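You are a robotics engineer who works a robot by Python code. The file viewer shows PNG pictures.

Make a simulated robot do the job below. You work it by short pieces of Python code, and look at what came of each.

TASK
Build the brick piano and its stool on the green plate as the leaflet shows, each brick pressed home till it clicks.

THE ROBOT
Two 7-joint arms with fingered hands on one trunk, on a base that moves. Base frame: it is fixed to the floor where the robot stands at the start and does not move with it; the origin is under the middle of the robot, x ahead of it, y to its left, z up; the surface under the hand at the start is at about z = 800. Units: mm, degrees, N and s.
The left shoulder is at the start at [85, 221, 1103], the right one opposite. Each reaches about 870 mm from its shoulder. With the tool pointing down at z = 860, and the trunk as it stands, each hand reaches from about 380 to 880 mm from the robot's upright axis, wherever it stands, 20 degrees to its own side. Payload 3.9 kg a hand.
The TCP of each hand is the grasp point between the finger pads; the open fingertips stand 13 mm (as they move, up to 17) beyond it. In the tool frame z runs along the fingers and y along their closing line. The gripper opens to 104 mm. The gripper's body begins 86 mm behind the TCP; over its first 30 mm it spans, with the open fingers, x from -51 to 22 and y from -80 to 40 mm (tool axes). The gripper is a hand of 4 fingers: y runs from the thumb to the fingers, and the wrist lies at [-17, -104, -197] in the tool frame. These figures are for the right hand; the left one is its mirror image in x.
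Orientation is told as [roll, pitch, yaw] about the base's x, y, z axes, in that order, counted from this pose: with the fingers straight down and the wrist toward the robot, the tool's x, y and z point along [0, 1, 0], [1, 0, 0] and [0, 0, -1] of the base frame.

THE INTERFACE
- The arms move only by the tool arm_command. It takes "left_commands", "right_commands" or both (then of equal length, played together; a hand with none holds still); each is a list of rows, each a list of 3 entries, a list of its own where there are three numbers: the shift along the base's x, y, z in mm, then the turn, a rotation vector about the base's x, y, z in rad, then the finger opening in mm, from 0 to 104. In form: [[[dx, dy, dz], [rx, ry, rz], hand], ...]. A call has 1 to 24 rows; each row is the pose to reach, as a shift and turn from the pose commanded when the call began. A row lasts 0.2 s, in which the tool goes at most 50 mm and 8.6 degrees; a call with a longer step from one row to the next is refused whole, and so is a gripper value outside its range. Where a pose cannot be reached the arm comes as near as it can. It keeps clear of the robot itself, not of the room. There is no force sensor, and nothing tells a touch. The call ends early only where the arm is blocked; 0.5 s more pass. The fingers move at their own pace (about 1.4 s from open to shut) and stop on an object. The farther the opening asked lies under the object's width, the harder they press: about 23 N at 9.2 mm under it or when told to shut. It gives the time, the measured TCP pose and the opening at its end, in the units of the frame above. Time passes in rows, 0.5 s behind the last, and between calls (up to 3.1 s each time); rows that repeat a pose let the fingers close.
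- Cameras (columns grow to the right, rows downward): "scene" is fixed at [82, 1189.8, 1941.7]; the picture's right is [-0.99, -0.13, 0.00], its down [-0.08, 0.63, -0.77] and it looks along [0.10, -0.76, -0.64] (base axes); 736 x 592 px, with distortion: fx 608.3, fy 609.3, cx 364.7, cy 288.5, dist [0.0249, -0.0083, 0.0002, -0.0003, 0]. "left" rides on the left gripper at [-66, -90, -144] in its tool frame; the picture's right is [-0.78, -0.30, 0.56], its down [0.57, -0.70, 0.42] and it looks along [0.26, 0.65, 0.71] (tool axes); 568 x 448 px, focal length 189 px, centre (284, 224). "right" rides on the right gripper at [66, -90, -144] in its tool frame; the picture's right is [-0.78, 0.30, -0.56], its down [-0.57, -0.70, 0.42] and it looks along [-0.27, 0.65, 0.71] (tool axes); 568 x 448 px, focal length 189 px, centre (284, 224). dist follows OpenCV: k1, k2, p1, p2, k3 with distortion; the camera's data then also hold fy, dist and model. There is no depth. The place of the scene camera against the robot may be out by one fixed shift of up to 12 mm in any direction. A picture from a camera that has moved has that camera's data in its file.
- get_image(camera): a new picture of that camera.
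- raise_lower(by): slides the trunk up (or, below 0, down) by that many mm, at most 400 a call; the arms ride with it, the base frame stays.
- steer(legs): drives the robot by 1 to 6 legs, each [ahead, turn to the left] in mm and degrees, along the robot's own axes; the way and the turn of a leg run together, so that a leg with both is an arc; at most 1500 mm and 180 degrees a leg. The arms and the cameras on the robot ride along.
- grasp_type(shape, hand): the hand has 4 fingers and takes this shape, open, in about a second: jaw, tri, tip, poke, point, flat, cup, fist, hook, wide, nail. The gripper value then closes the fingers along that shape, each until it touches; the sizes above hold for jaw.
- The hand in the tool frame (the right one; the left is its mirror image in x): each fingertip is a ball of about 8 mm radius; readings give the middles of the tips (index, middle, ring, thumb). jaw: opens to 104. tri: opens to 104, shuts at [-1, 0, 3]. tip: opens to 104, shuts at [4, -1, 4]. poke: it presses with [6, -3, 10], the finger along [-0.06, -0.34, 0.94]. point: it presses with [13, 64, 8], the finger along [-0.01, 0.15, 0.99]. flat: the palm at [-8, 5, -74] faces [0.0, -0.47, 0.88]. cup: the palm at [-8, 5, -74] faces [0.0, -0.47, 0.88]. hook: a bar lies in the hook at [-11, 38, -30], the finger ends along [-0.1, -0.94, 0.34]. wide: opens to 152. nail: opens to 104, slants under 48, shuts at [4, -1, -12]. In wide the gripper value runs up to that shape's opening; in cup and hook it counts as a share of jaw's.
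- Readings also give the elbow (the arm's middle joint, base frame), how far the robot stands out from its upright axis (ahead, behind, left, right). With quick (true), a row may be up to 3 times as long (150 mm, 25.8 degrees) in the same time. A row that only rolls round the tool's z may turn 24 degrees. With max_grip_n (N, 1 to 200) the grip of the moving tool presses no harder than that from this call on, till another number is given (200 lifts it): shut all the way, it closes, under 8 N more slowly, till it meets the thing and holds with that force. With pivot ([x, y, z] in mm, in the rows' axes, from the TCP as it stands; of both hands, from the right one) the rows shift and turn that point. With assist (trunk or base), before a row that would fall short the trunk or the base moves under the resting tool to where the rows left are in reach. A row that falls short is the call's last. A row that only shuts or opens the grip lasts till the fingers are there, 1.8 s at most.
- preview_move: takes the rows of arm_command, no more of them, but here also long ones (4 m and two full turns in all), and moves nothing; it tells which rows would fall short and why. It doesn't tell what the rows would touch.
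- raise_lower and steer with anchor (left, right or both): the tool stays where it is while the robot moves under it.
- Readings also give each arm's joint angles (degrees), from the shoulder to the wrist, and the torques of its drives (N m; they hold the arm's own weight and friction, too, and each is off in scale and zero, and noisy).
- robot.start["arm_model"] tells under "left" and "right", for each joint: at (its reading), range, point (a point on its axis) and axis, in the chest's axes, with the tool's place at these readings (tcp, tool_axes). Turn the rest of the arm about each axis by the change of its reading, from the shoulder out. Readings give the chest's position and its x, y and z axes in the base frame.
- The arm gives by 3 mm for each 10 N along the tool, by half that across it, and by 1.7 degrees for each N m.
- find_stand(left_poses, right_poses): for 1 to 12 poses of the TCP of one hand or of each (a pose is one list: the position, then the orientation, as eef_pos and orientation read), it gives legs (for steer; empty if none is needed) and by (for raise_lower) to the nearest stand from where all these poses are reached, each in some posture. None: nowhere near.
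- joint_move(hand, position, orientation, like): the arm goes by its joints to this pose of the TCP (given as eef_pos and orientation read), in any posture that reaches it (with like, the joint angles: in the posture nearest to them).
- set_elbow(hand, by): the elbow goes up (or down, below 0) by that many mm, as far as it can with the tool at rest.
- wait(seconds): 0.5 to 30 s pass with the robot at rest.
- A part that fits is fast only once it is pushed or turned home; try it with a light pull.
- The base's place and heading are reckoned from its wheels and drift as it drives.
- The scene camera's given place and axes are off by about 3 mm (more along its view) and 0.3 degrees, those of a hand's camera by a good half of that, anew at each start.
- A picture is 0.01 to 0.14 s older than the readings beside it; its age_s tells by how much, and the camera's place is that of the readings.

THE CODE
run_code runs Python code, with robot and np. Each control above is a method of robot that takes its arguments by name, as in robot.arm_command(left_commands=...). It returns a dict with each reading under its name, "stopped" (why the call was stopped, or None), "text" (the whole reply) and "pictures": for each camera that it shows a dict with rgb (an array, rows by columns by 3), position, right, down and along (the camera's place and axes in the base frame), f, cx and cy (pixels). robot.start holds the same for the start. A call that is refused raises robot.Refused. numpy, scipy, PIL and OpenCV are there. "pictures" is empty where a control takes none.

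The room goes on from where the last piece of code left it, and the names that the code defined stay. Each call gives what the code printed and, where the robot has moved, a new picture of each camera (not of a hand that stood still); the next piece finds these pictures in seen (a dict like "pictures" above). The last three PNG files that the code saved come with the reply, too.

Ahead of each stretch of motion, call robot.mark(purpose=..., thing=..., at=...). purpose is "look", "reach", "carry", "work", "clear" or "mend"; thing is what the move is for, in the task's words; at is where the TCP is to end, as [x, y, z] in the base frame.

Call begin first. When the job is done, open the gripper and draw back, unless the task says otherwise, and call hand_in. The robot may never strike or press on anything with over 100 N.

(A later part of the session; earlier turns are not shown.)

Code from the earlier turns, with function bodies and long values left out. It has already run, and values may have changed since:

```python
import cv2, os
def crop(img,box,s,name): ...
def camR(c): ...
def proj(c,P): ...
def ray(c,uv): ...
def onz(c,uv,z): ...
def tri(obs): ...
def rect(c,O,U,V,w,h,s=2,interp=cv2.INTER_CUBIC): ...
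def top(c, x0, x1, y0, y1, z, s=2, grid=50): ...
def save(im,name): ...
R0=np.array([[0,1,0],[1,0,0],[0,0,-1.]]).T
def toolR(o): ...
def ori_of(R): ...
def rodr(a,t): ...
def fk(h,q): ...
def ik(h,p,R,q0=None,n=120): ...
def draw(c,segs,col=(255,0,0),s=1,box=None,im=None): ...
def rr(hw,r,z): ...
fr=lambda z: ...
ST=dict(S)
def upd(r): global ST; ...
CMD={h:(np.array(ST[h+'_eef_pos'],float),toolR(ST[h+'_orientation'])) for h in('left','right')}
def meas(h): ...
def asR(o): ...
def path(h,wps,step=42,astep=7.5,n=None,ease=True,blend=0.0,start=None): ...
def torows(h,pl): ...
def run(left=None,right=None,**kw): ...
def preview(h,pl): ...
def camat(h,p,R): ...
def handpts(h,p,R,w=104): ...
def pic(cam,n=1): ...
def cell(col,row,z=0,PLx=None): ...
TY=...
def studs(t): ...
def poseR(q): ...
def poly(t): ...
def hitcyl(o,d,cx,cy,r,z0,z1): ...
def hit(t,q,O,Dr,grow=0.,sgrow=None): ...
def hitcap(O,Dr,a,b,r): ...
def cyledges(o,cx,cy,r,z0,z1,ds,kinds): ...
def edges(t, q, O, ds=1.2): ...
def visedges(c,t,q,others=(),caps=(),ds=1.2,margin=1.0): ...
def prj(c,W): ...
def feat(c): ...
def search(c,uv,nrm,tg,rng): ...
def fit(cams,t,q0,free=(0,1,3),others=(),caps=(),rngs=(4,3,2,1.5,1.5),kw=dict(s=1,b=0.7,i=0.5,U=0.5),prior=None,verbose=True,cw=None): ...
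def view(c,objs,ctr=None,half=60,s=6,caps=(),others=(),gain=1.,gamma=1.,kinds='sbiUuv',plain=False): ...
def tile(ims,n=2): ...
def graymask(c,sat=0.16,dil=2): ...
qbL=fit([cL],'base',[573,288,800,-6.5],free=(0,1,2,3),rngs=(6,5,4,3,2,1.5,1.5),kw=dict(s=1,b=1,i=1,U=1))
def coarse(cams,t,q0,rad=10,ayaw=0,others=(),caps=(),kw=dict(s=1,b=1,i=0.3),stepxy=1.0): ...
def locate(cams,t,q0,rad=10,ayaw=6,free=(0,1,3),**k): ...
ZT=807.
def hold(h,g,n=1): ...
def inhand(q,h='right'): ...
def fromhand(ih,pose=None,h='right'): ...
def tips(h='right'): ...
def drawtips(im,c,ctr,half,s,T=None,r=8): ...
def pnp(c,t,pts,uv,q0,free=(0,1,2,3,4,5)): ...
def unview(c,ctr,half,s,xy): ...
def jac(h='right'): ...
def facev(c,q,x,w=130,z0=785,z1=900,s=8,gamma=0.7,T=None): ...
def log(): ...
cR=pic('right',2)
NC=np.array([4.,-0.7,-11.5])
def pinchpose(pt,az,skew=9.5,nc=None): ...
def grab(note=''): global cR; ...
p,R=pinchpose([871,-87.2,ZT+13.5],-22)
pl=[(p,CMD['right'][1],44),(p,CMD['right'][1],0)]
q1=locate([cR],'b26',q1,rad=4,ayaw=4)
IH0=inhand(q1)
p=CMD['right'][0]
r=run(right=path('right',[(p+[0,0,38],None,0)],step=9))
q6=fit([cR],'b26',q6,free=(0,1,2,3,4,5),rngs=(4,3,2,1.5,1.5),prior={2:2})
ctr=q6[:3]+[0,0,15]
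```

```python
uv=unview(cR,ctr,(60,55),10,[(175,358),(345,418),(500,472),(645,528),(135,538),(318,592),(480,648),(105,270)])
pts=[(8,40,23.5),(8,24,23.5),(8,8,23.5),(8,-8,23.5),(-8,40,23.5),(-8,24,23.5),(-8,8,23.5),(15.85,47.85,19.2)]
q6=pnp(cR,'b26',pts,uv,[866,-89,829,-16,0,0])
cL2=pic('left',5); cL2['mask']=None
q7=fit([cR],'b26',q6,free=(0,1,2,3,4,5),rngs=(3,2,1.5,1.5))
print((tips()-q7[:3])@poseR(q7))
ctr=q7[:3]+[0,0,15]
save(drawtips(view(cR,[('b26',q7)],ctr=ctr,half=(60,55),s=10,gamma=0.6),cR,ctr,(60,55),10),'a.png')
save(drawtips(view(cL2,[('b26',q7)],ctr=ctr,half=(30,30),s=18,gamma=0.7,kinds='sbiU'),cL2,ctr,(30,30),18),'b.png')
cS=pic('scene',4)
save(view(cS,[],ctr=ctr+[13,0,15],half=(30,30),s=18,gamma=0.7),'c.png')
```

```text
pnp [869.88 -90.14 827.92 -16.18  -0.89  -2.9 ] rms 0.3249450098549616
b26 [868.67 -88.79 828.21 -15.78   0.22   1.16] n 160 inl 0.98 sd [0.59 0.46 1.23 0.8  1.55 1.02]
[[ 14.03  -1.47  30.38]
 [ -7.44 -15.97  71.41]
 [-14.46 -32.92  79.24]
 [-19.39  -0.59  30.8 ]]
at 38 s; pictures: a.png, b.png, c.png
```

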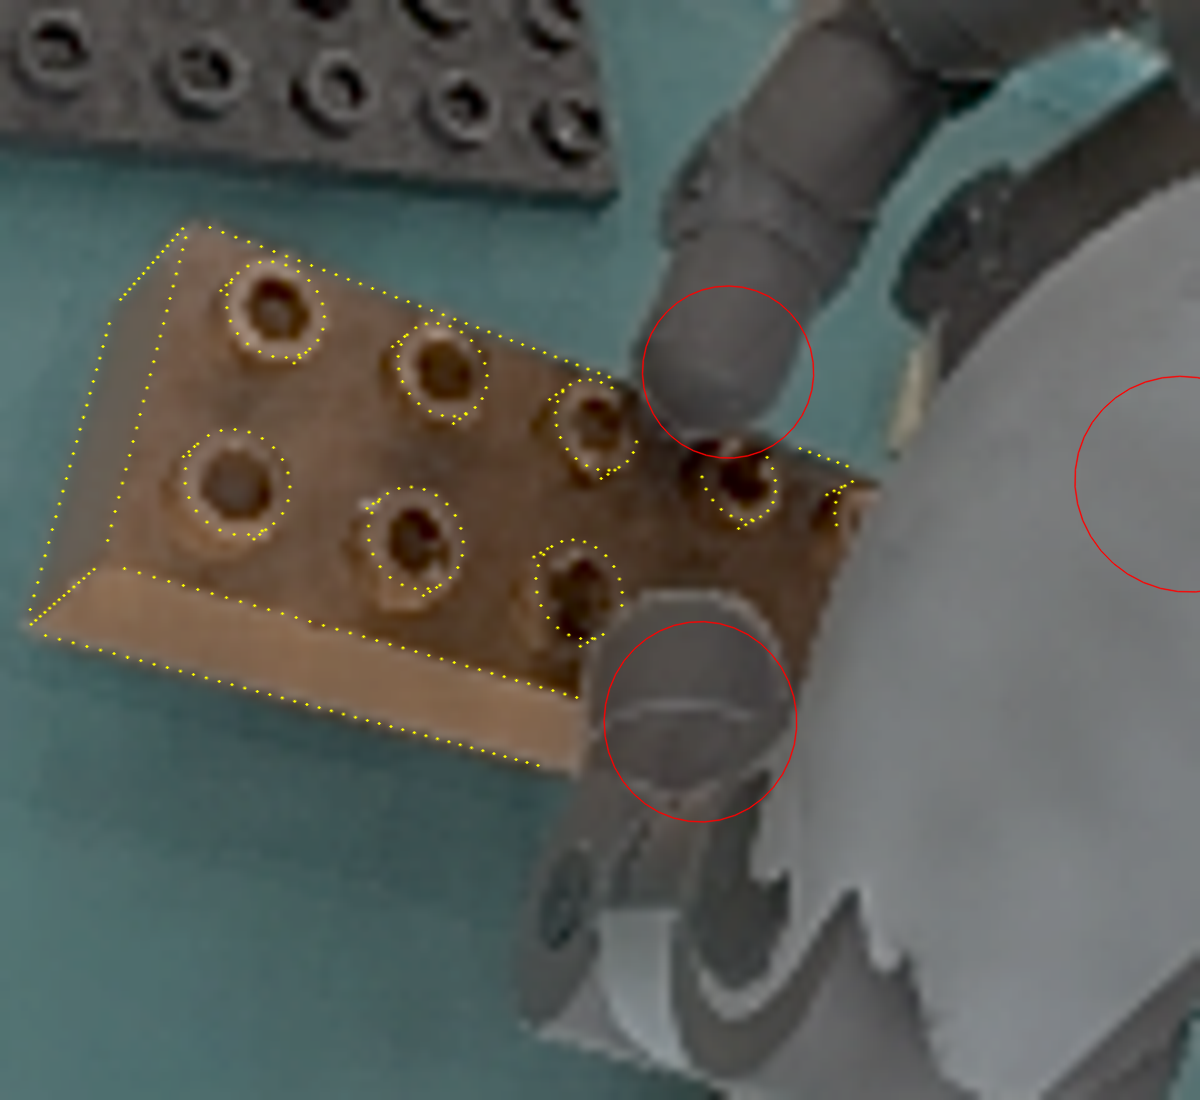

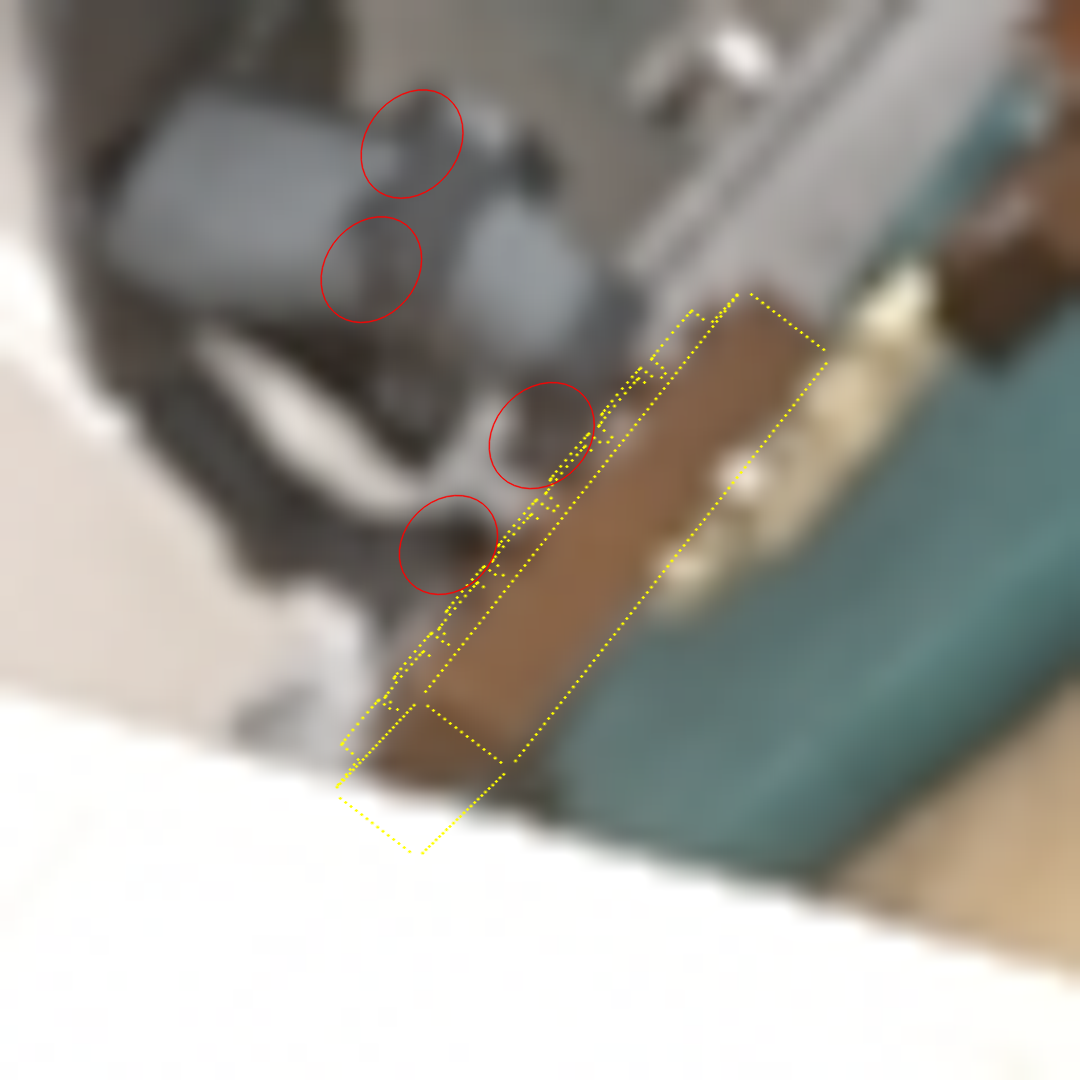

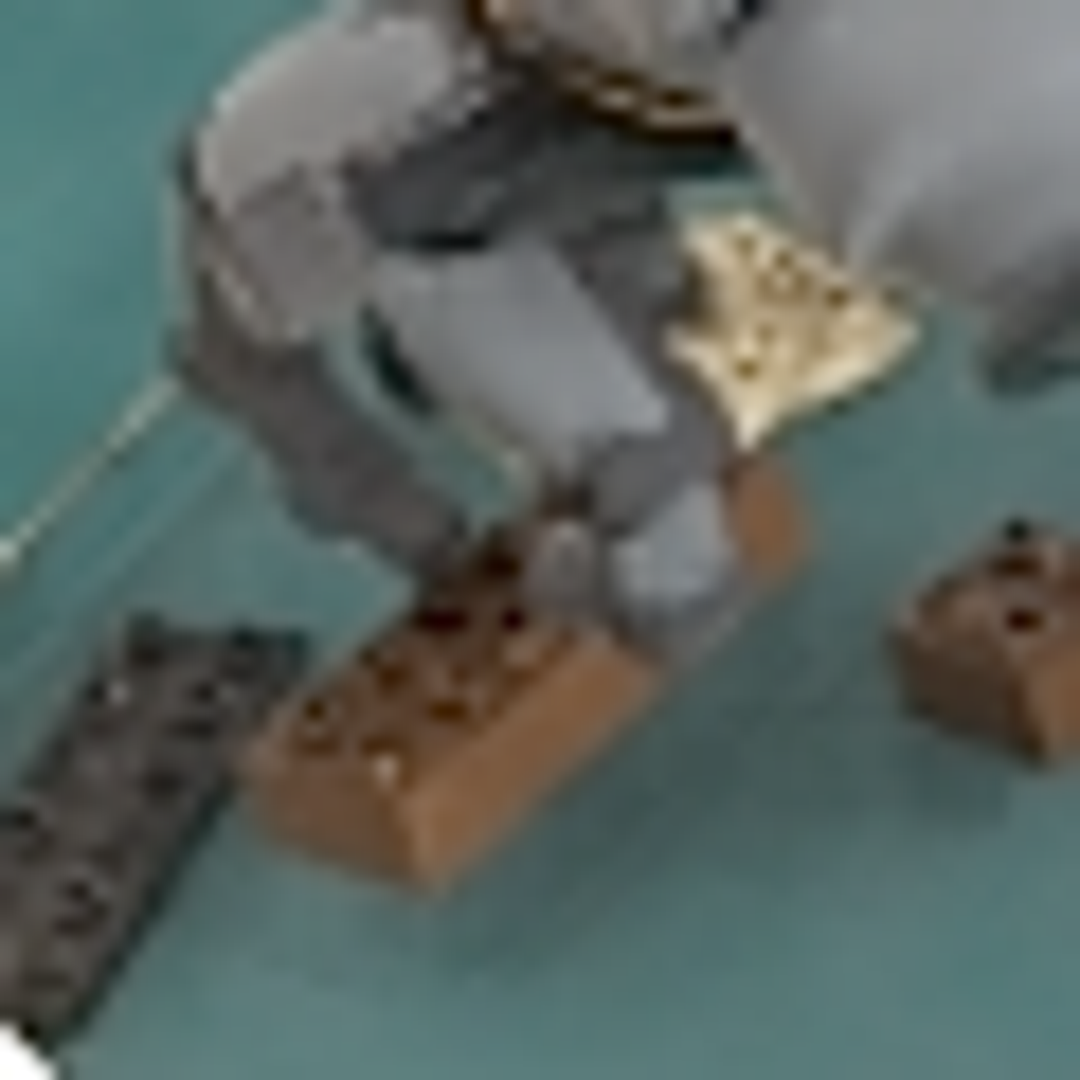

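```python
IH=inhand(q7); print(IH)
def handfor(qt,ih=None):
    """hand pose that puts the held piece at qt (x,y,z,yaw), level"""
    ih=IH if ih is None else ih
    R=poseR(np.r_[qt[:4],0,0])@ih[1].T
    return np.array(qt[:3])-R@ih[0],R
def handfor_flat(qt,ih=None):
    ih=IH if ih is None else ih
    M=R0@ih[1]; y0=np.degrees(np.arctan2(M[1,0],M[0,0])); R=asR(qt[3]-y0)
    return np.array(qt[:3])-R@ih[0],R
PL=np.array([574.,287.,805.,-6.3])
qt=np.r_[cell(3.5,5.5,24),PL[3]]
p,R=handfor_flat(qt); print(p,ori_of(R))
p0=CMD['right'][0]
pl=path('right',[(p0+[-10,5,22],None,0),([625,95,872],R,0),([p[0],p[1]-25,868],R,0),(p,R,0)],step=34,blend=0.8)
print(len(pl)); print(np.array([a for a,b,g in pl]).round())
r=preview('right',pl)
```

```text
(array([ 5.47, -1.63, 18.69]), array([[ 0.27,  0.96,  0.  ],
       [ 0.96, -0.27,  0.02],
       [ 0.02, -0.  , -1.  ]]))
[605.27 277.81 847.69] [  0.     0.   -22.02]
17
[[861. -89. 859.]
 [839. -72. 867.]
 [813. -52. 868.]
 [787. -32. 869.]
 [761. -12. 869.]
 [736.   8. 870.]
 [710.  28. 870.]
 [684.  49. 871.]
 [658.  69. 871.]
 [635.  90. 872.]
 [622. 118. 871.]
 [618. 150. 871.]
 [614. 183. 870.]
 [610. 215. 869.]
 [607. 246. 865.]
 [605. 269. 855.]
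 [605. 278. 848.]]
every row is in reach
right fingertips at the last pose, as now bent (base frame): [[620.0, 280.0, 860.0], [598.0, 269.0, 901.0], [589.0, 252.0, 909.0], [587.0, 285.0, 861.0]]
at 38 s; pictures: scene
```

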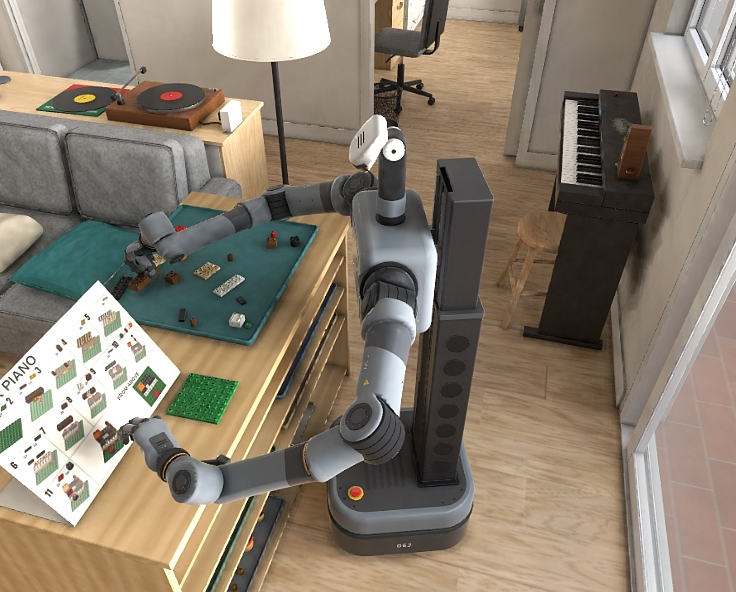

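```python
qt=np.r_[cell(3.5,5.5,17),PL[3]]
p,R=handfor_flat(qt)
pl=path('right',[(p0+[-8,4,24],None,0),([625,95,868],R,0),([p[0],p[1]-25,860],R,0),(p,R,0)],step=32,blend=0.8)
r=run(right=pl); print(r['right_fingertips'])
grab(); cL=pic('left',3)
q=fromhand(IH); print(q)
save(view(cR,[('b26',q),('base',np.r_[PL[:2],PL[2]-6.4,PL[3],0,0])],ctr=q[:3],half=(110,90),s=6,gamma=0.7,kinds='sbi'),'a.png')
save(view(cL,[('b26',q),('base',qbL)],ctr=q[:3]+[-15,0,15],half=(110,100),s=6,kinds='sbi'),'b.png')
```

```text
right at [605.1 278.3 840.6] [-0.1, 0.0, -21.9] w 13.4 err [-0.17  0.49 -0.09] [-0.09  0.04  0.12] t 41.9
[[8.4, 11.5, -10.8], [-11.0, -2.7, -56.0], [-30.4, -4.9, -61.8], [-0.3, -19.5, -12.5]]
[605.62 283.95 821.91  -6.18   0.13   1.18]
at 42 s; pictures: scene, right, a.png, b.png
```

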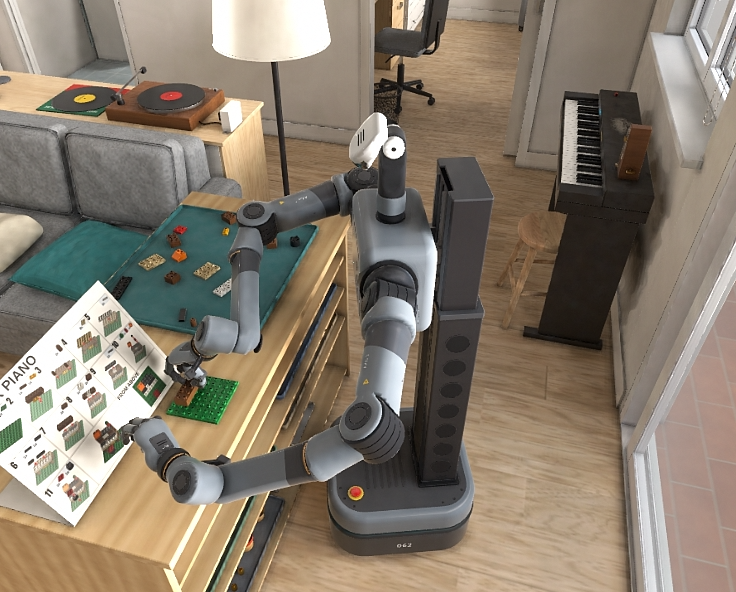

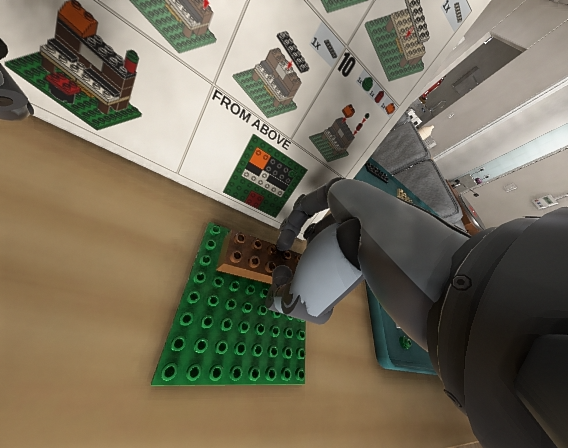

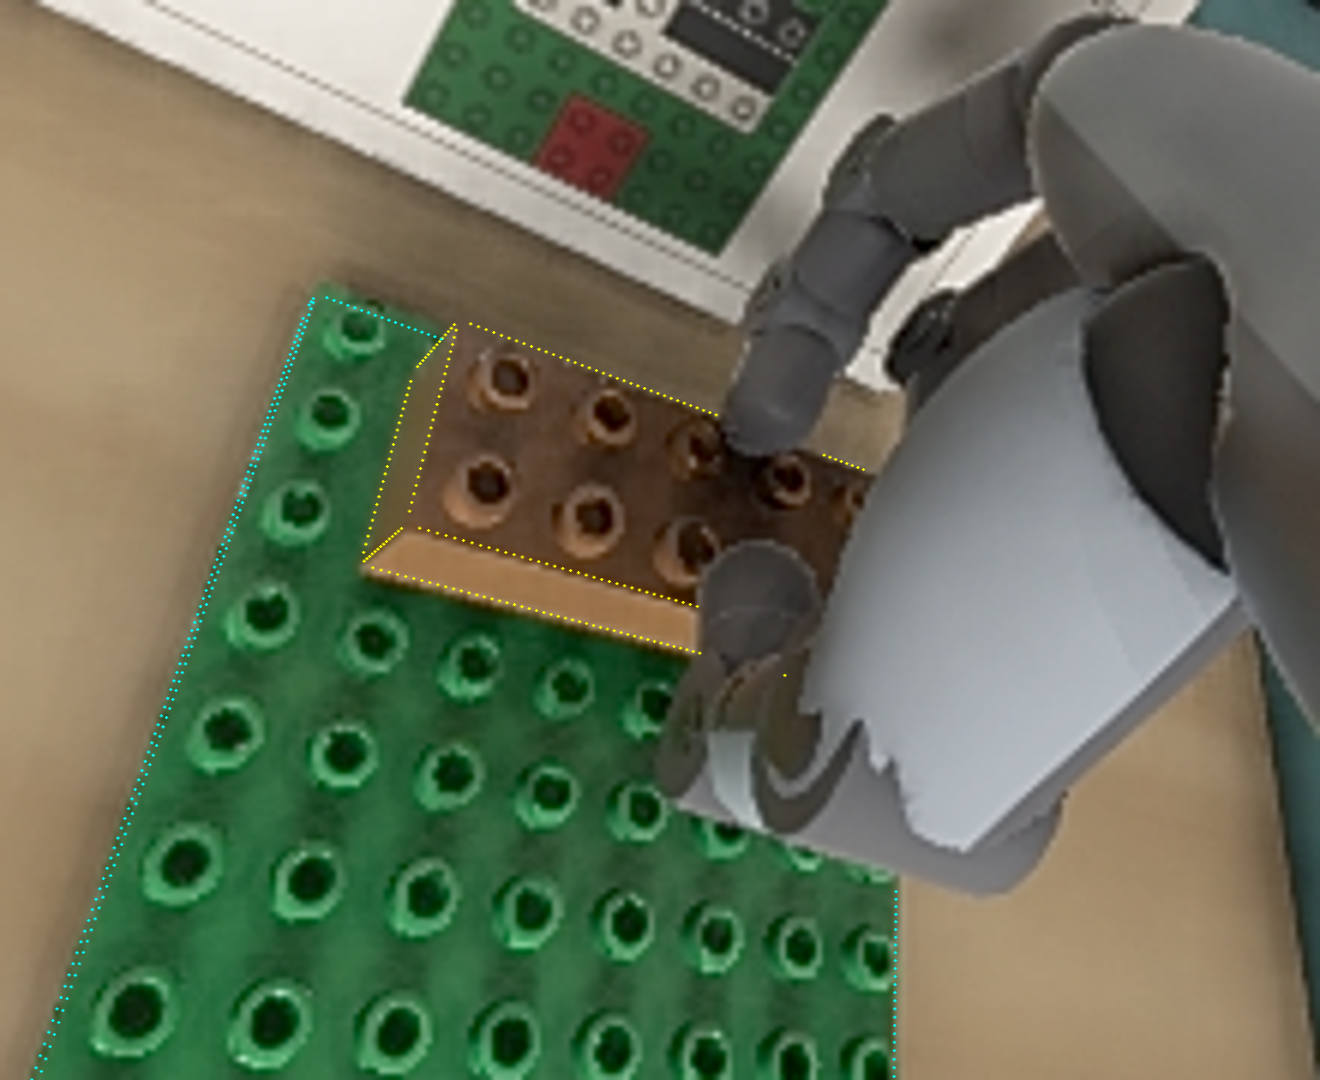

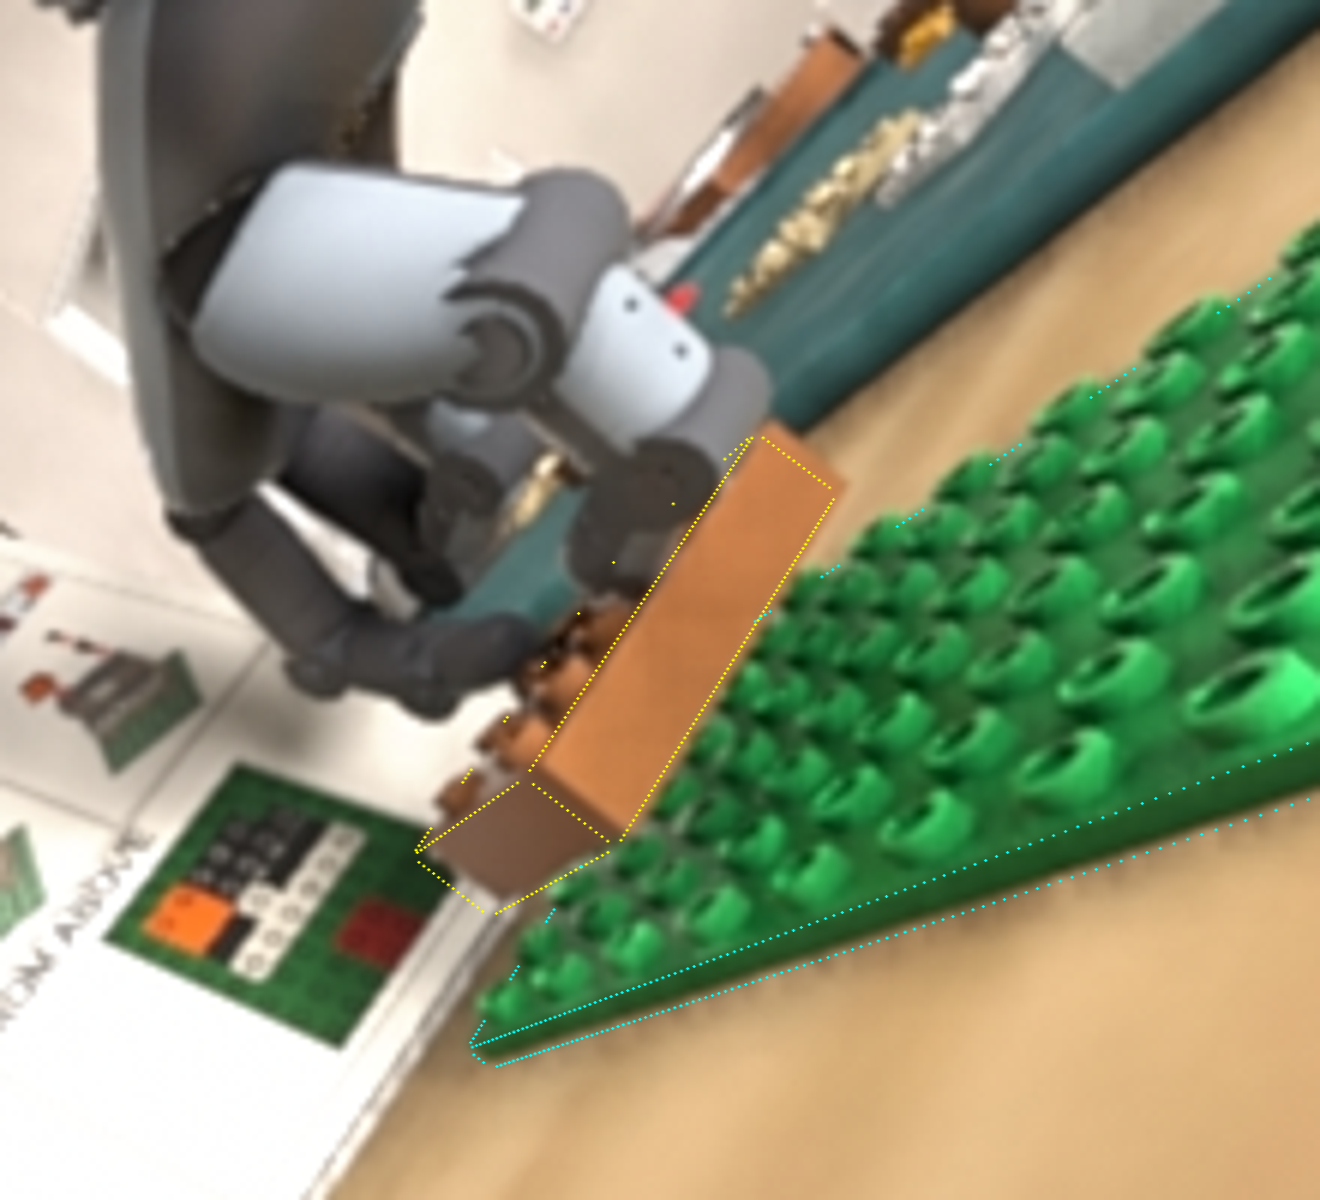

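```python
HR=2.6; SH=4.4
_edges0=edges
def edges(t,q,O,ds=1.2):
    P,Tn,K=_edges0(t,q,O,ds); h=TY[t][3]; P=list(P);Tn=list(Tn);K=list(K)
    R=poseR(q); o=R.T@(O-np.array(q[:3]))
    for s in studs(t):
        v=o-[s[0],s[1],h+SH]
        if v[2]/np.linalg.norm(v)<0.55: continue
        for a in np.arange(12)*np.pi/6:
            P.append([s[0]+HR*np.cos(a),s[1]+HR*np.sin(a),h+SH+0.01]); Tn.append([-np.sin(a),np.cos(a),0]); K.append('h')
    return np.array(P),np.array(Tn),np.array(K)
def searchpol(c,uv,nrm,tg,rng,sign):
    s=np.arange(-rng-1,rng+1.01,0.25); F=feat(c); g=(F[0]+F[1]+F[2])/1.7
    X=(uv[:,None]+s[None,:,None]*nrm[:,None]).astype(np.float32); prof=cv2.remap(g,X[...,0],X[...,1],cv2.INTER_CUBIC)
    g=(prof[:,4:]-prof[:,:-4])*sign[:,None]; s=s[2:-2]
    pk=(g[:,1:-1]>=g[:,:-2])&(g[:,1:-1]>=g[:,2:])&(g[:,1:-1]>0); sc=np.where(pk,g[:,1:-1]*np.exp(-0.5*(s[1:-1]/(rng*0.8))**2),0)
    i=sc.argmax(1)+1; j=np.arange(len(uv)); a,b,cc=g[j,i-1],g[j,i],g[j,i+1]
    return s[i]+0.25*np.clip(0.5*(a-cc)/(a-2*b+cc-1e-6),-1,1), np.where(sc.max(1)>0,b,0)
KW=dict(s=1,b=0.7,i=0.6,U=0.3,h=0.8)
def observe(c,t,q,others,caps,rng,kw):
    P,Tn,K=visedges(c,t,q,others,caps); m=np.isin(K,list(kw)); P,Tn,K=P[m],Tn[m],K[m]
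    if len(P)<3: return None
    R=poseR(q); W=P@R.T+q[:3]; uv=prj(c,W); tg=prj(c,W+0.1*Tn@R.T)-uv; ln=np.linalg.norm(tg,axis=1,keepdims=True); tg/=ln; nr=tg[:,::-1]*[1,-1]
    s,g=search(c,uv,nr,tg,rng); hm=K=='h'
    if hm.any():
        out=np.cross(Tn[hm],[0,0,1])@R.T; sg=np.sign(((prj(c,W[hm]+0.1*out)-uv[hm])*nr[hm]).sum(1))
        s[hm],g[hm]=searchpol(c,uv[hm],nr[hm],tg[hm],min(rng,2),sg)
    w=np.array([kw[k] for k in K])*np.clip((g-3)/14,0,1)*np.sqrt(np.minimum(1,ln[:,0]*12))
    return P,uv+s[:,None]*nr,nr,w,K,s
def solve(resid,x,w0,sc,pw,x0):
    for it in range(6):
        r=resid(x); J=np.stack([(resid(x+np.eye(len(x))[k]*0.01)-r)/0.01 for k in range(len(x))],1)
        w=w0**2/(1+(r/sc)**2); Hh=J.T@(J*w[:,None])+np.diag(pw**2)
        x=x-np.linalg.solve(Hh,J.T@(w*r)+pw**2*(x-x0))
    r=resid(x)
    return x,dict(n=int((w0>0.2).sum()),inl=float((w0*(np.abs(r)<0.6)).sum()/w0.sum()),score=float((w0*np.exp(-(r/0.6)**2)).sum()),sd=np.sqrt(np.diag(np.linalg.inv(Hh))))
def fit(cams,t,q0,free=(0,1,3),others=(),caps=(),rngs=(3,2,1.5,1.5),kw=None,prior=None,verbose=True,cw=None):
    kw=kw or KW; q=np.zeros(6); q[:len(q0)]=q0; qi=q.copy(); free=list(free)
    if TY[t][:2]==('cyl',1) and 3 in free: free.remove(3)
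    for rng in rngs:
        obs=[(c,observe(c,t,q,others,caps,rng,kw),1 if cw is None else cw[i]) for i,c in enumerate(cams)]; obs=[o for o in obs if o[1]]
        def resid(x):
            qq=q.copy(); qq[free]=x; R=poseR(qq)
            return np.concatenate([((prj(c,o[0]@R.T+qq[:3])-o[1])*o[2]).sum(1) for c,o,k in obs])
        pw=np.array([1/(prior[k] if prior and k in prior else 30.) for k in free])*1.5
        q[free],info=solve(resid,q[free].copy(),np.concatenate([o[3]*k for c,o,k in obs]),max(0.4,rng/4),pw,qi[free])
    if verbose: print(t,q,'n',[int((o[3]>0.2).sum()) for c,o,k in obs],'inl %.2f'%info['inl'],'sd',info['sd'])
    fit.info=info; return q
def movecam(c,x,ctr):
    Rm=poseR(x); d=dict(c); d['position']=ctr+Rm@(c['position']-ctr)+x[:3]
    for k in('right','down','along'): d[k]=Rm@c[k]
    return d
def snap(c,objs,occl=(),caps=(),free=(0,1,2,3,4,5),rngs=(4,3,2,1.5,1.5),kw=None,prior={4:0.3,5:0.3},x0=None,verbose=True,ow=None):
    """shift the camera so that the built model (at its nominal place) fits the picture"""
    kw=kw or KW; x=np.zeros(6) if x0 is None else np.array(x0,float); xi=x.copy(); free=list(free); ctr=cell(3.5,4.5,0); feat(c)
    for rng in rngs:
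        d=movecam(c,x,ctr); obs=[]
        for i,(t,q) in enumerate(objs):
            o=observe(d,t,q,[b for j,b in enumerate(objs) if j!=i]+list(occl),caps,rng,kw)
            if o: obs.append((o[0]@poseR(q).T+q[:3],o[1],o[2],o[3]*(1 if ow is None else ow[i])))
        W,M,N,w0=[np.concatenate([o[k] for o in obs]) for k in range(4)]
        def resid(y):
            xx=x.copy(); xx[free]=y; return ((prj(movecam(c,xx,ctr),W)-M)*N).sum(1)
        pw=np.array([1/prior.get(k,30.) for k in free])*1.5
        x[free],info=solve(resid,x[free].copy(),w0,max(0.4,rng/4),pw,xi[free])
    if verbose: print('snap',x,'n',info['n'],'inl %.2f'%info['inl'],'sd',info['sd'])
    d=movecam(c,x,ctr); d['x']=x; return d
BUILT=[('base',np.r_[PL[:2],PL[2]-6.4,PL[3],0,0])]
for SH in (3.6,4.0,4.4,4.8,5.2):
    print(SH); d=snap(cR,BUILT,[('b26',q)],prior={})
SH=4.4
dR=snap(cR,BUILT,[('b26',q)])
o=observe(dR,'base',BUILT[0][1],[('b26',q)],(),1.5,KW)
for k in 'sbihU':
    m=(o[4]==k)&(o[3]>0.2); print(k,m.sum(),np.median(o[5][m]) if m.any() else None,np.std(o[5][m]) if m.any() else None)
dL=snap(cL,BUILT,[('b26',q)],kw=dict(s=1,b=1,i=1,U=0.4))
save(view(dR,BUILT,ctr=cell(3,3,0),half=(90,90),s=7,gamma=0.7,kinds='sbih',others=[('b26',q)]),'a.png')
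```

```text
3.6
snap [-1.72 -0.1  -1.68 -0.11  0.53  1.22] n 804 inl 0.76 sd [0.06 0.1  0.35 0.07 0.27 0.37]
4.0
snap [-1.69 -0.11 -1.44 -0.1   0.62  1.2 ] n 801 inl 0.77 sd [0.06 0.1  0.34 0.07 0.27 0.36]
4.4
snap [-1.65 -0.12 -1.29 -0.1   0.71  1.3 ] n 798 inl 0.80 sd [0.06 0.1  0.34 0.07 0.26 0.36]
4.8
snap [-1.61 -0.14 -1.15 -0.11  0.81  1.41] n 798 inl 0.81 sd [0.06 0.1  0.34 0.07 0.25 0.35]
5.2
snap [-1.58 -0.15 -1.03 -0.12  0.9   1.52] n 795 inl 0.82 sd [0.06 0.1  0.35 0.07 0.26 0.35]
snap [-1.71 -0.11 -0.56 -0.01  0.1   0.15] n 798 inl 0.76 sd [0.06 0.1  0.27 0.07 0.15 0.17]
s 143 -0.17829598486423492 0.2569079595093395
b 104 -0.06052154861390591 0.4173348336397278
i 104 -0.7407092484645545 0.51700218304982
h 447 -0.2455696404819059 0.4349107526135917
U 0 None None
snap [-0.42  2.3   0.68  0.1  -0.03  0.01] n 485 inl 0.85 sd [0.32 0.78 0.41 0.14 0.12 0.12]
at 42 s; pictures: a.png
```

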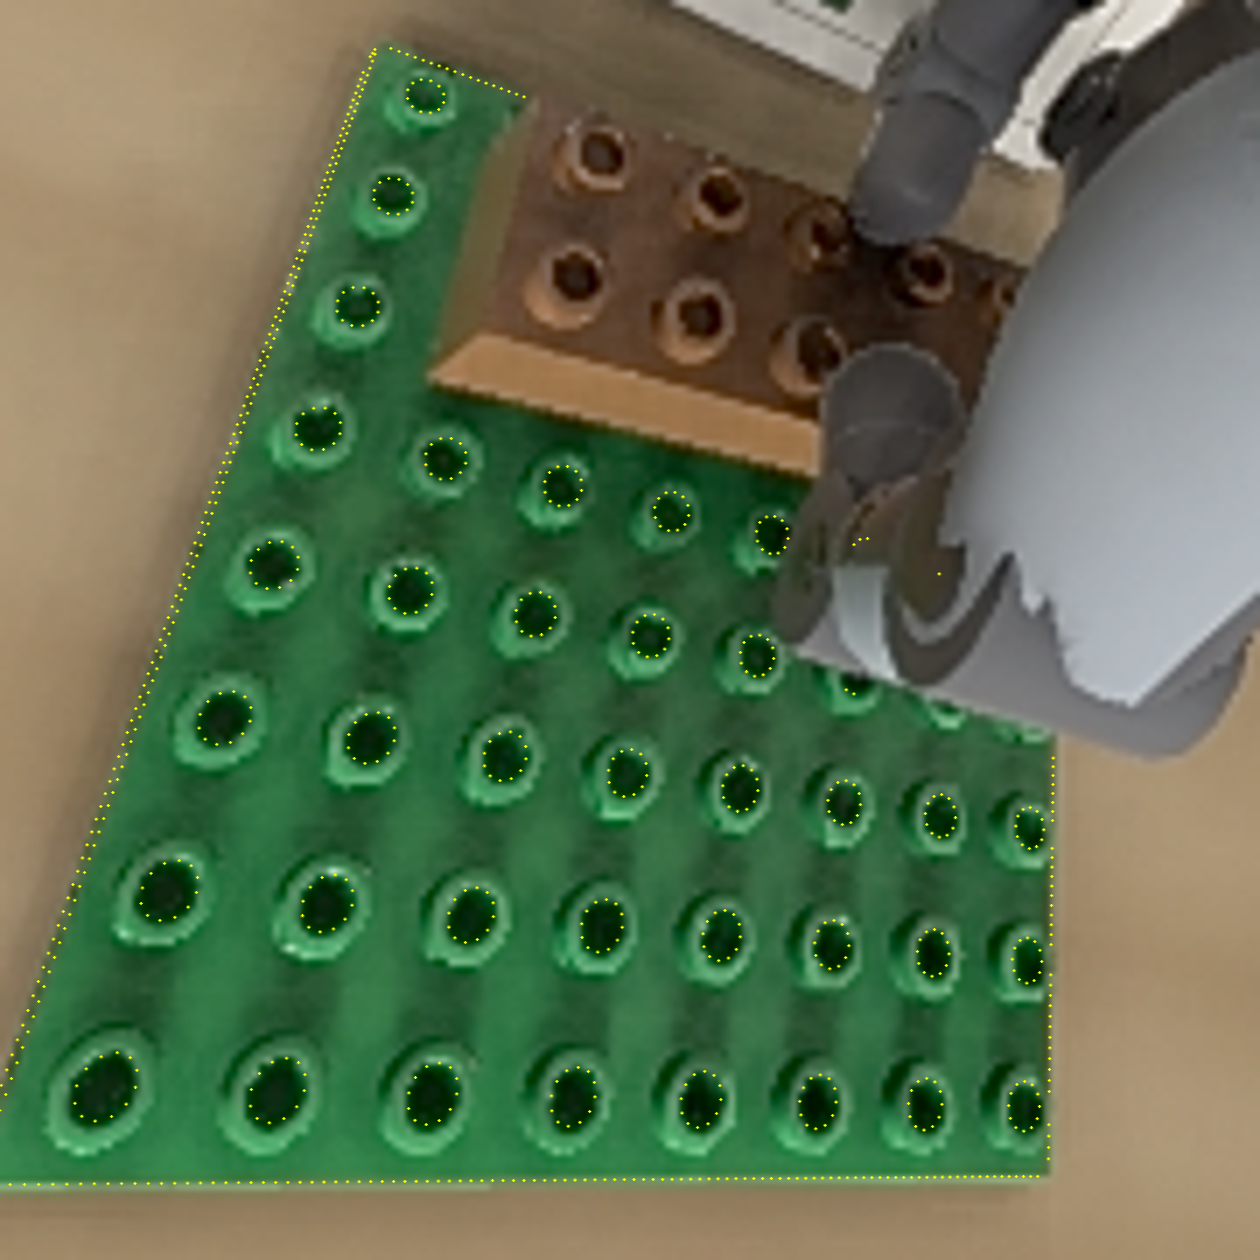

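```python
from scipy.spatial import cKDTree
_vis0=visedges
def visedges(c,t,q,others=(),caps=(),ds=1.2,margin=1.0):
    P,Tn,K=_vis0(c,t,q,others,caps,ds,margin)
    if margin and len(P):
        uv=proj(c,P@poseR(q).T+q[:3]); sil=np.isin(K,['s','b'])
        if sil.any():
            d,_=cKDTree(uv[sil]).query(uv); ok=~((K=='i')&(d<2.6)); P,Tn,K=P[ok],Tn[ok],K[ok]
    return P,Tn,K
for HR in (2.4,2.8):
  for OFF in (-0.5,0):
    d=snap(cR,BUILT,[('b26',q)],prior={},kw=dict(h=1),x0=dR['x'],rngs=(1.5,1.5,1.5))
    o=observe(d,'base',BUILT[0][1],[('b26',q)],(),1.5,KW); W=o[0]@poseR(BUILT[0][1]).T+BUILT[0][1][:3]
    m=(o[4]=='h')&(o[3]>0.2); print(HR,OFF,np.median(o[5][m]),np.std(o[5][m]))
OFF=-0.5
```

```text
snap [-1.18 -0.69 -1.72  0.11  0.11 -0.16] n 447 inl 0.67 sd [0.09 0.2  0.44 0.12 0.43 0.53]
2.4 -0.5 -0.4505802125251646 0.3737775074533754
snap [-1.49 -1.28 -1.75 -0.09 -0.69 -0.41] n 444 inl 0.66 sd [0.09 0.2  0.43 0.12 0.4  0.51]
2.4 0 -0.44504711137024805 0.3587284867823899
snap [-1.33 -0.38 -1.29  0.07 -0.21 -0.16] n 449 inl 0.98 sd [0.07 0.15 0.35 0.09 0.33 0.41]
2.8 -0.5 -0.03208421493209831 0.24920394198996612
snap [-1.71 -0.92 -1.22  0.01 -0.42 -0.22] n 447 inl 0.97 sd [0.07 0.15 0.34 0.09 0.33 0.41]
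2.8 0 -0.031444151755733125 0.24976160730883915
at 42 s; pictures: none, as the robot has not moved
```

```python
HR=2.83; KW=dict(s=0.6,b=0.5,i=0.4,U=0.2,h=1); KWL=dict(s=1,b=1,i=1,U=0.4)
def handcaps(h='right',r=8.5):
    # rough capsules of thumb and index for the side camera
    p,R=meas(h); T=np.array(ST[h+'_fingertips']); out=[]
    for t,sg in((T[0],1),(T[3],-1)):
        a=t; b=t+[0,sg*20,-5]; c=t+[0,sg*26,-35]
        out+=[(p+R@a,p+R@b,r+1),(p+R@b,p+R@c,r+3)]
    return out
dR=snap(cR,BUILT,[('b26',q)],kw=dict(h=1,s=0.3),x0=dR['x'],rngs=(1.5,1.5,1.5),prior={4:0.2,5:0.2})
q0=q.copy(); q0[:3]+=dR['x'][:3]
qa=fit([dR],'b26',q0,free=(0,1,2,3,4,5))
dL['mask']=None
qb_=fit([dL],'b26',qa,free=(0,1,2,3,4,5),caps=handcaps(),kw=KWL)
KJ=dict(s=0.8,b=0.8,i=0.8,U=0.2,h=1)
qj=fit([dR,dL],'b26',qa,free=(0,1,2,3,4,5),caps=handcaps(),kw=KJ)
print('target',cell(3.5,5.5,0),PL[3])
save(np.hstack([view(dR,[('b26',qj)],half=(60,50),s=6,gamma=0.7,kinds='sbih'),view(dL,[('b26',qj)],half=(50,50),s=6,kinds='sbiU')]),'a.png')
```

```text
snap [-1.38 -0.3  -1.36  0.04  0.08  0.15] n 585 inl 0.91 sd [0.06 0.13 0.26 0.08 0.12 0.12]
b26 [603.68 284.15 821.12  -5.48   0.9    0.17] n [242] inl 0.89 sd [0.45 0.51 0.85 0.46 0.76 0.84]
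b26 [601.32 287.76 823.37  -5.29   0.34   0.43] n [266] inl 0.83 sd [0.91 1.48 0.53 0.39 0.26 0.79]
b26 [603.19 284.33 822.19  -5.77   0.34   1.  ] n [236, 215] inl 0.91 sd [0.18 0.17 0.22 0.25 0.29 0.54]
target [605.81 283.49 805.  ] -6.3
at 42 s; pictures: a.png
```

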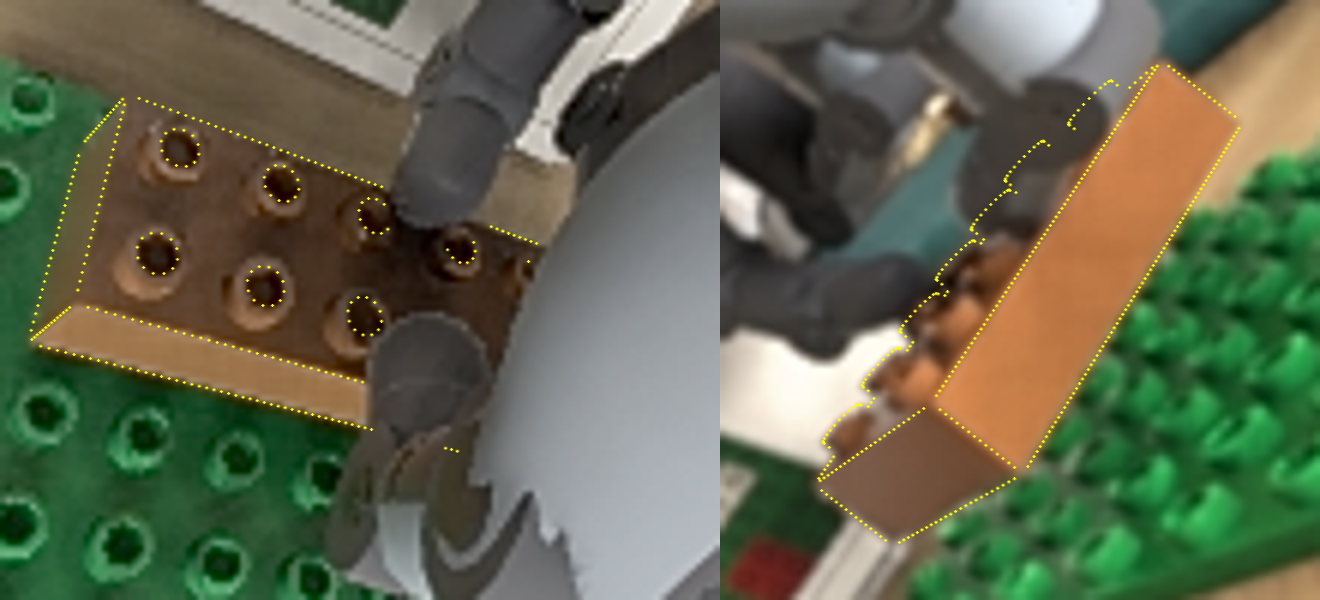

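```python
def correction(qnow,qt,level=False):
    """new commanded pose so that the held piece goes from qnow to qt"""
    p,R=CMD['right']; pm,Rm=meas('right')
    D=poseR(np.r_[qt[:4],0,0])@poseR(qnow).T if level else rodr([0,0,1],np.radians(qt[3]-qnow[3]))
    pn=np.array(qt[:3])+D@(pm-qnow[:3])
    return p+(pn-pm),D@R
def measure(t,q0,free=(0,1,2,3,4,5),prior=None,show=True,rngs=(3,2,1.5,1.5),mask=0.22,extra=(),half=50,kw=None,co=0):
    global cR,cL,dR,dL
    cR=pic('right',2); cR['mask']=graymask(cR,mask) if mask else None
    q0=np.r_[q0,0,0][:6]
    dR=snap(cR,BUILT,[(t,q0)],kw=dict(h=1,s=0.3),x0=np.r_[dR['x'][:3],0,0,0],rngs=(3,2,1.5,1.5),prior={4:0.2,5:0.2})
    cL=pic('left',3); dL=snap(cL,BUILT,[(t,q0)],caps=handcaps(),kw=KWL,x0=dL['x'],rngs=(2,1.5,1.5),prior={0:1,1:1,2:1,4:0.2,5:0.2})
    if co: q0=coarse([dR,dL],t,q0,co,0,others=BUILT,caps=handcaps())
    q=fit([dR,dL],t,q0,free=free,caps=handcaps(),kw=kw or KJ,others=BUILT,prior=prior,rngs=rngs)
    if show:
        s=int(330/half)
        a=[view(dR,[(t,q)],half=half,s=s,gamma=0.7,kinds='sbih',others=BUILT),view(dL,[(t,q)],half=half,s=s,kinds='sbiU',others=BUILT,gamma=0.9)]
        b=[view(dR,[],ctr=q[:3]+[0,0,TY[t][3]/2],half=half,s=s,gamma=0.7),view(dL,[],ctr=q[:3]+[0,0,TY[t][3]/2],half=half,s=s,gamma=0.9)]
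        save(tile(a+b),'a.png')
    return q
def off(q,qt):
    d=poseR(np.r_[qt[:4],0,0]).T@(q[:3]-qt[:3]); print('OFF rows %.2f cols(left+) %.2f z %.2f yaw %.2f tilt %.1f %.1f'%(*d,q[3]-qt[3],q[4],q[5])); return d
QT=np.r_[cell(3.5,5.5,0),PL[3]]
p,R=correction(qj,QT+[0,0,7,0])
r=run(right=path('right',[(p,R,0)],step=6))
q=measure('b26',np.r_[QT+[0,0,7,0],qj[4:]]); off(q,QT)
```

```text
right at [606.7 276.3 831.2] [-0.1, -0.1, -22.5] w 13.4 err [-1.13 -0.66  0.7 ] [-0.13 -0.05  0.05] t 42.8
snap [-1.32 -0.44  0.42  0.06 -0.01  0.  ] n 603 inl 0.92 sd [0.06 0.12 0.24 0.08 0.12 0.12]
snap [-0.34  2.28  0.72  0.13 -0.01  0.02] n 439 inl 0.91 sd [0.21 0.45 0.25 0.13 0.09 0.1 ]
b26 [605.39 282.56 813.17  -5.88   0.73   0.84] n [239, 211] inl 0.90 sd [0.18 0.18 0.22 0.25 0.28 0.56]
OFF rows -0.31 cols(left+) -0.96 z 8.17 yaw 0.42 tilt 0.7 0.8
at 43 s; pictures: scene, right, a.png
```

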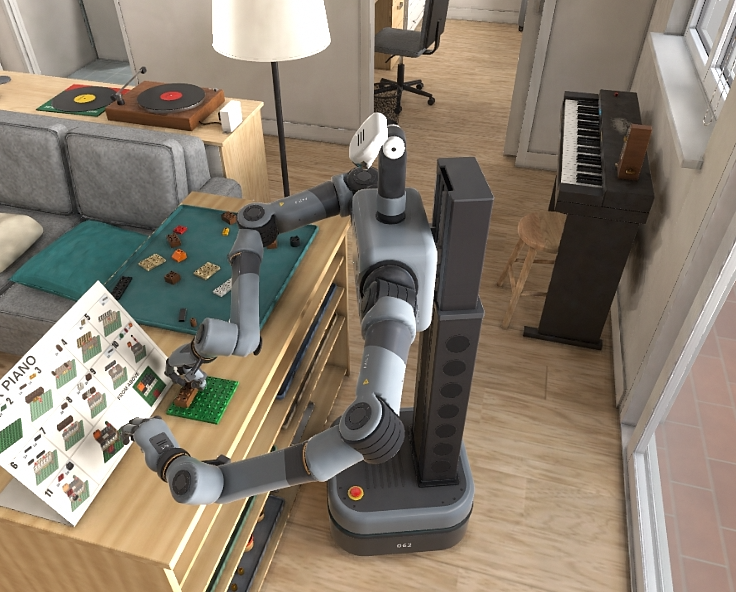

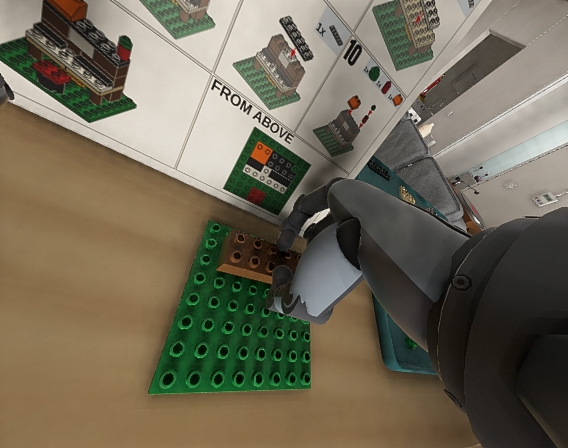

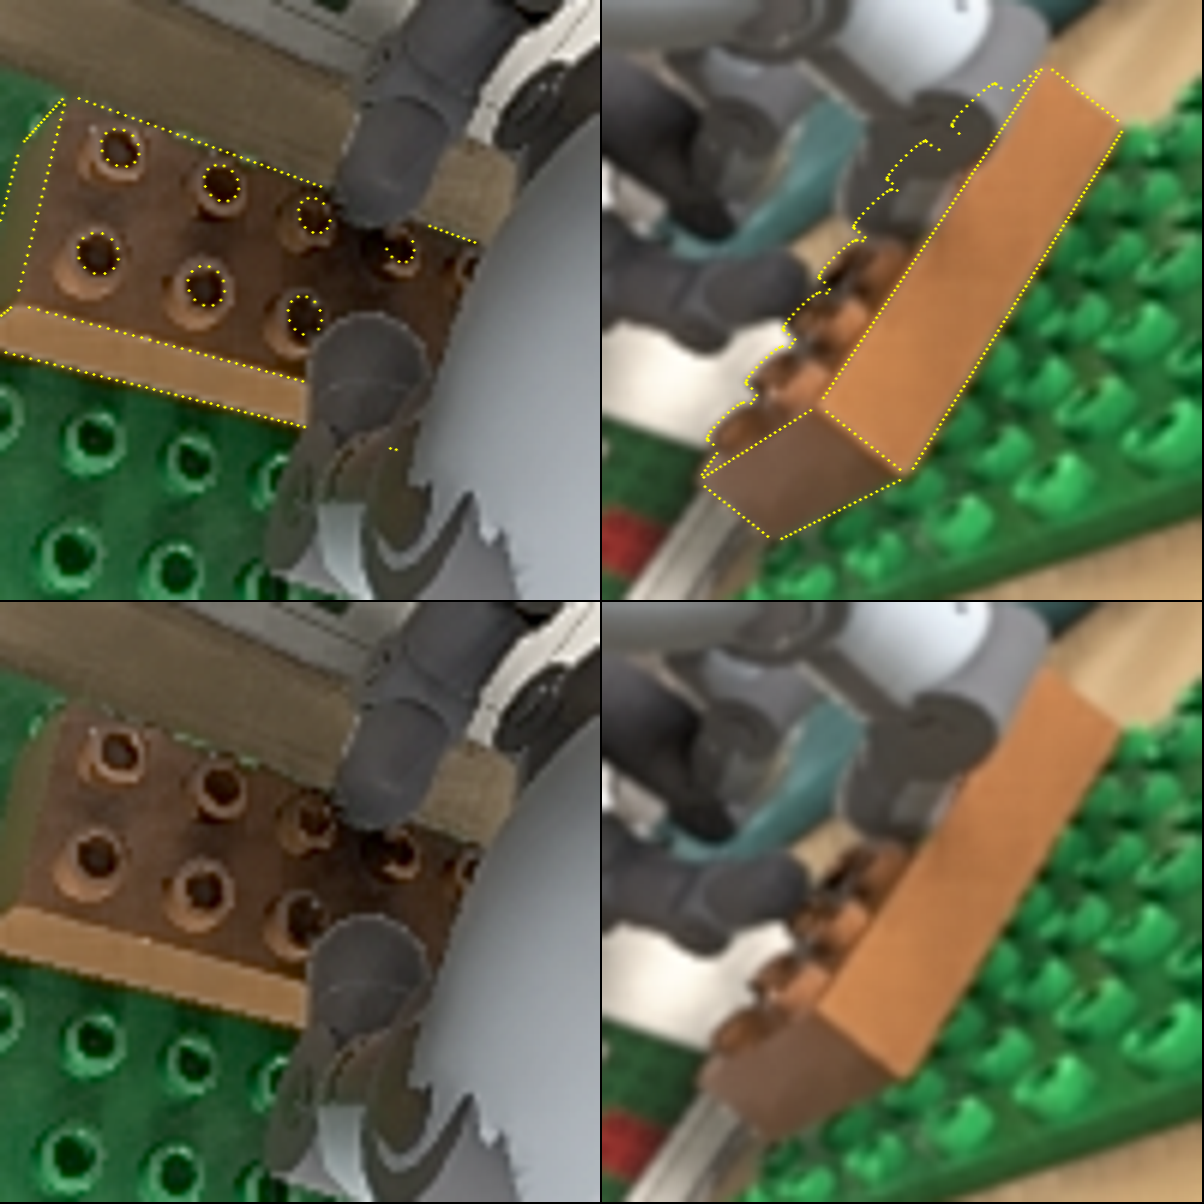

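```python
robot.mark(purpose="work",thing="brown 2x6 brick",at=[607,277,818])
p,R=correction(q,QT+[0,0,5.5,0])
r=run(right=path('right',[(p,R,0)],n=1)+path('right',[(p+[0,0,-8],R,0)],step=3,start=(p,R,0))); print(r['right_fingertips'],ST['right_joint torques'])
q=measure('b26',np.r_[QT+[0,0,2,0],0,0]); off(q,QT)
```

```text
right at [607.6 279.  826.8] [0.2, -0.1, -22.9] w 14.5 err [-0.6   1.13  6.97] [ 0.15 -0.17  0.07] t 44.2
[[7.6, 13.1, -12.2], [-11.0, -2.7, -56.0], [-30.4, -4.9, -61.8], [-0.3, -19.5, -12.5]] [10.29, 3.16, 4.82, 0.02, 0.26, -0.6, -0.14]
snap [-1.81 -0.66  0.1   0.11 -0.    0.01] n 597 inl 0.89 sd [0.06 0.12 0.23 0.07 0.12 0.12]
snap [-2.11  1.13  1.16  0.23  0.05 -0.05] n 428 inl 0.90 sd [0.21 0.47 0.27 0.13 0.09 0.1 ]
b26 [606.08 283.66 808.59  -6.09   0.42   0.77] n [234, 204] inl 0.85 sd [0.2  0.2  0.23 0.28 0.32 0.57]
OFF rows 0.25 cols(left+) 0.20 z 3.59 yaw 0.21 tilt 0.4 0.8
at 44 s; pictures: scene, right, a.png
```

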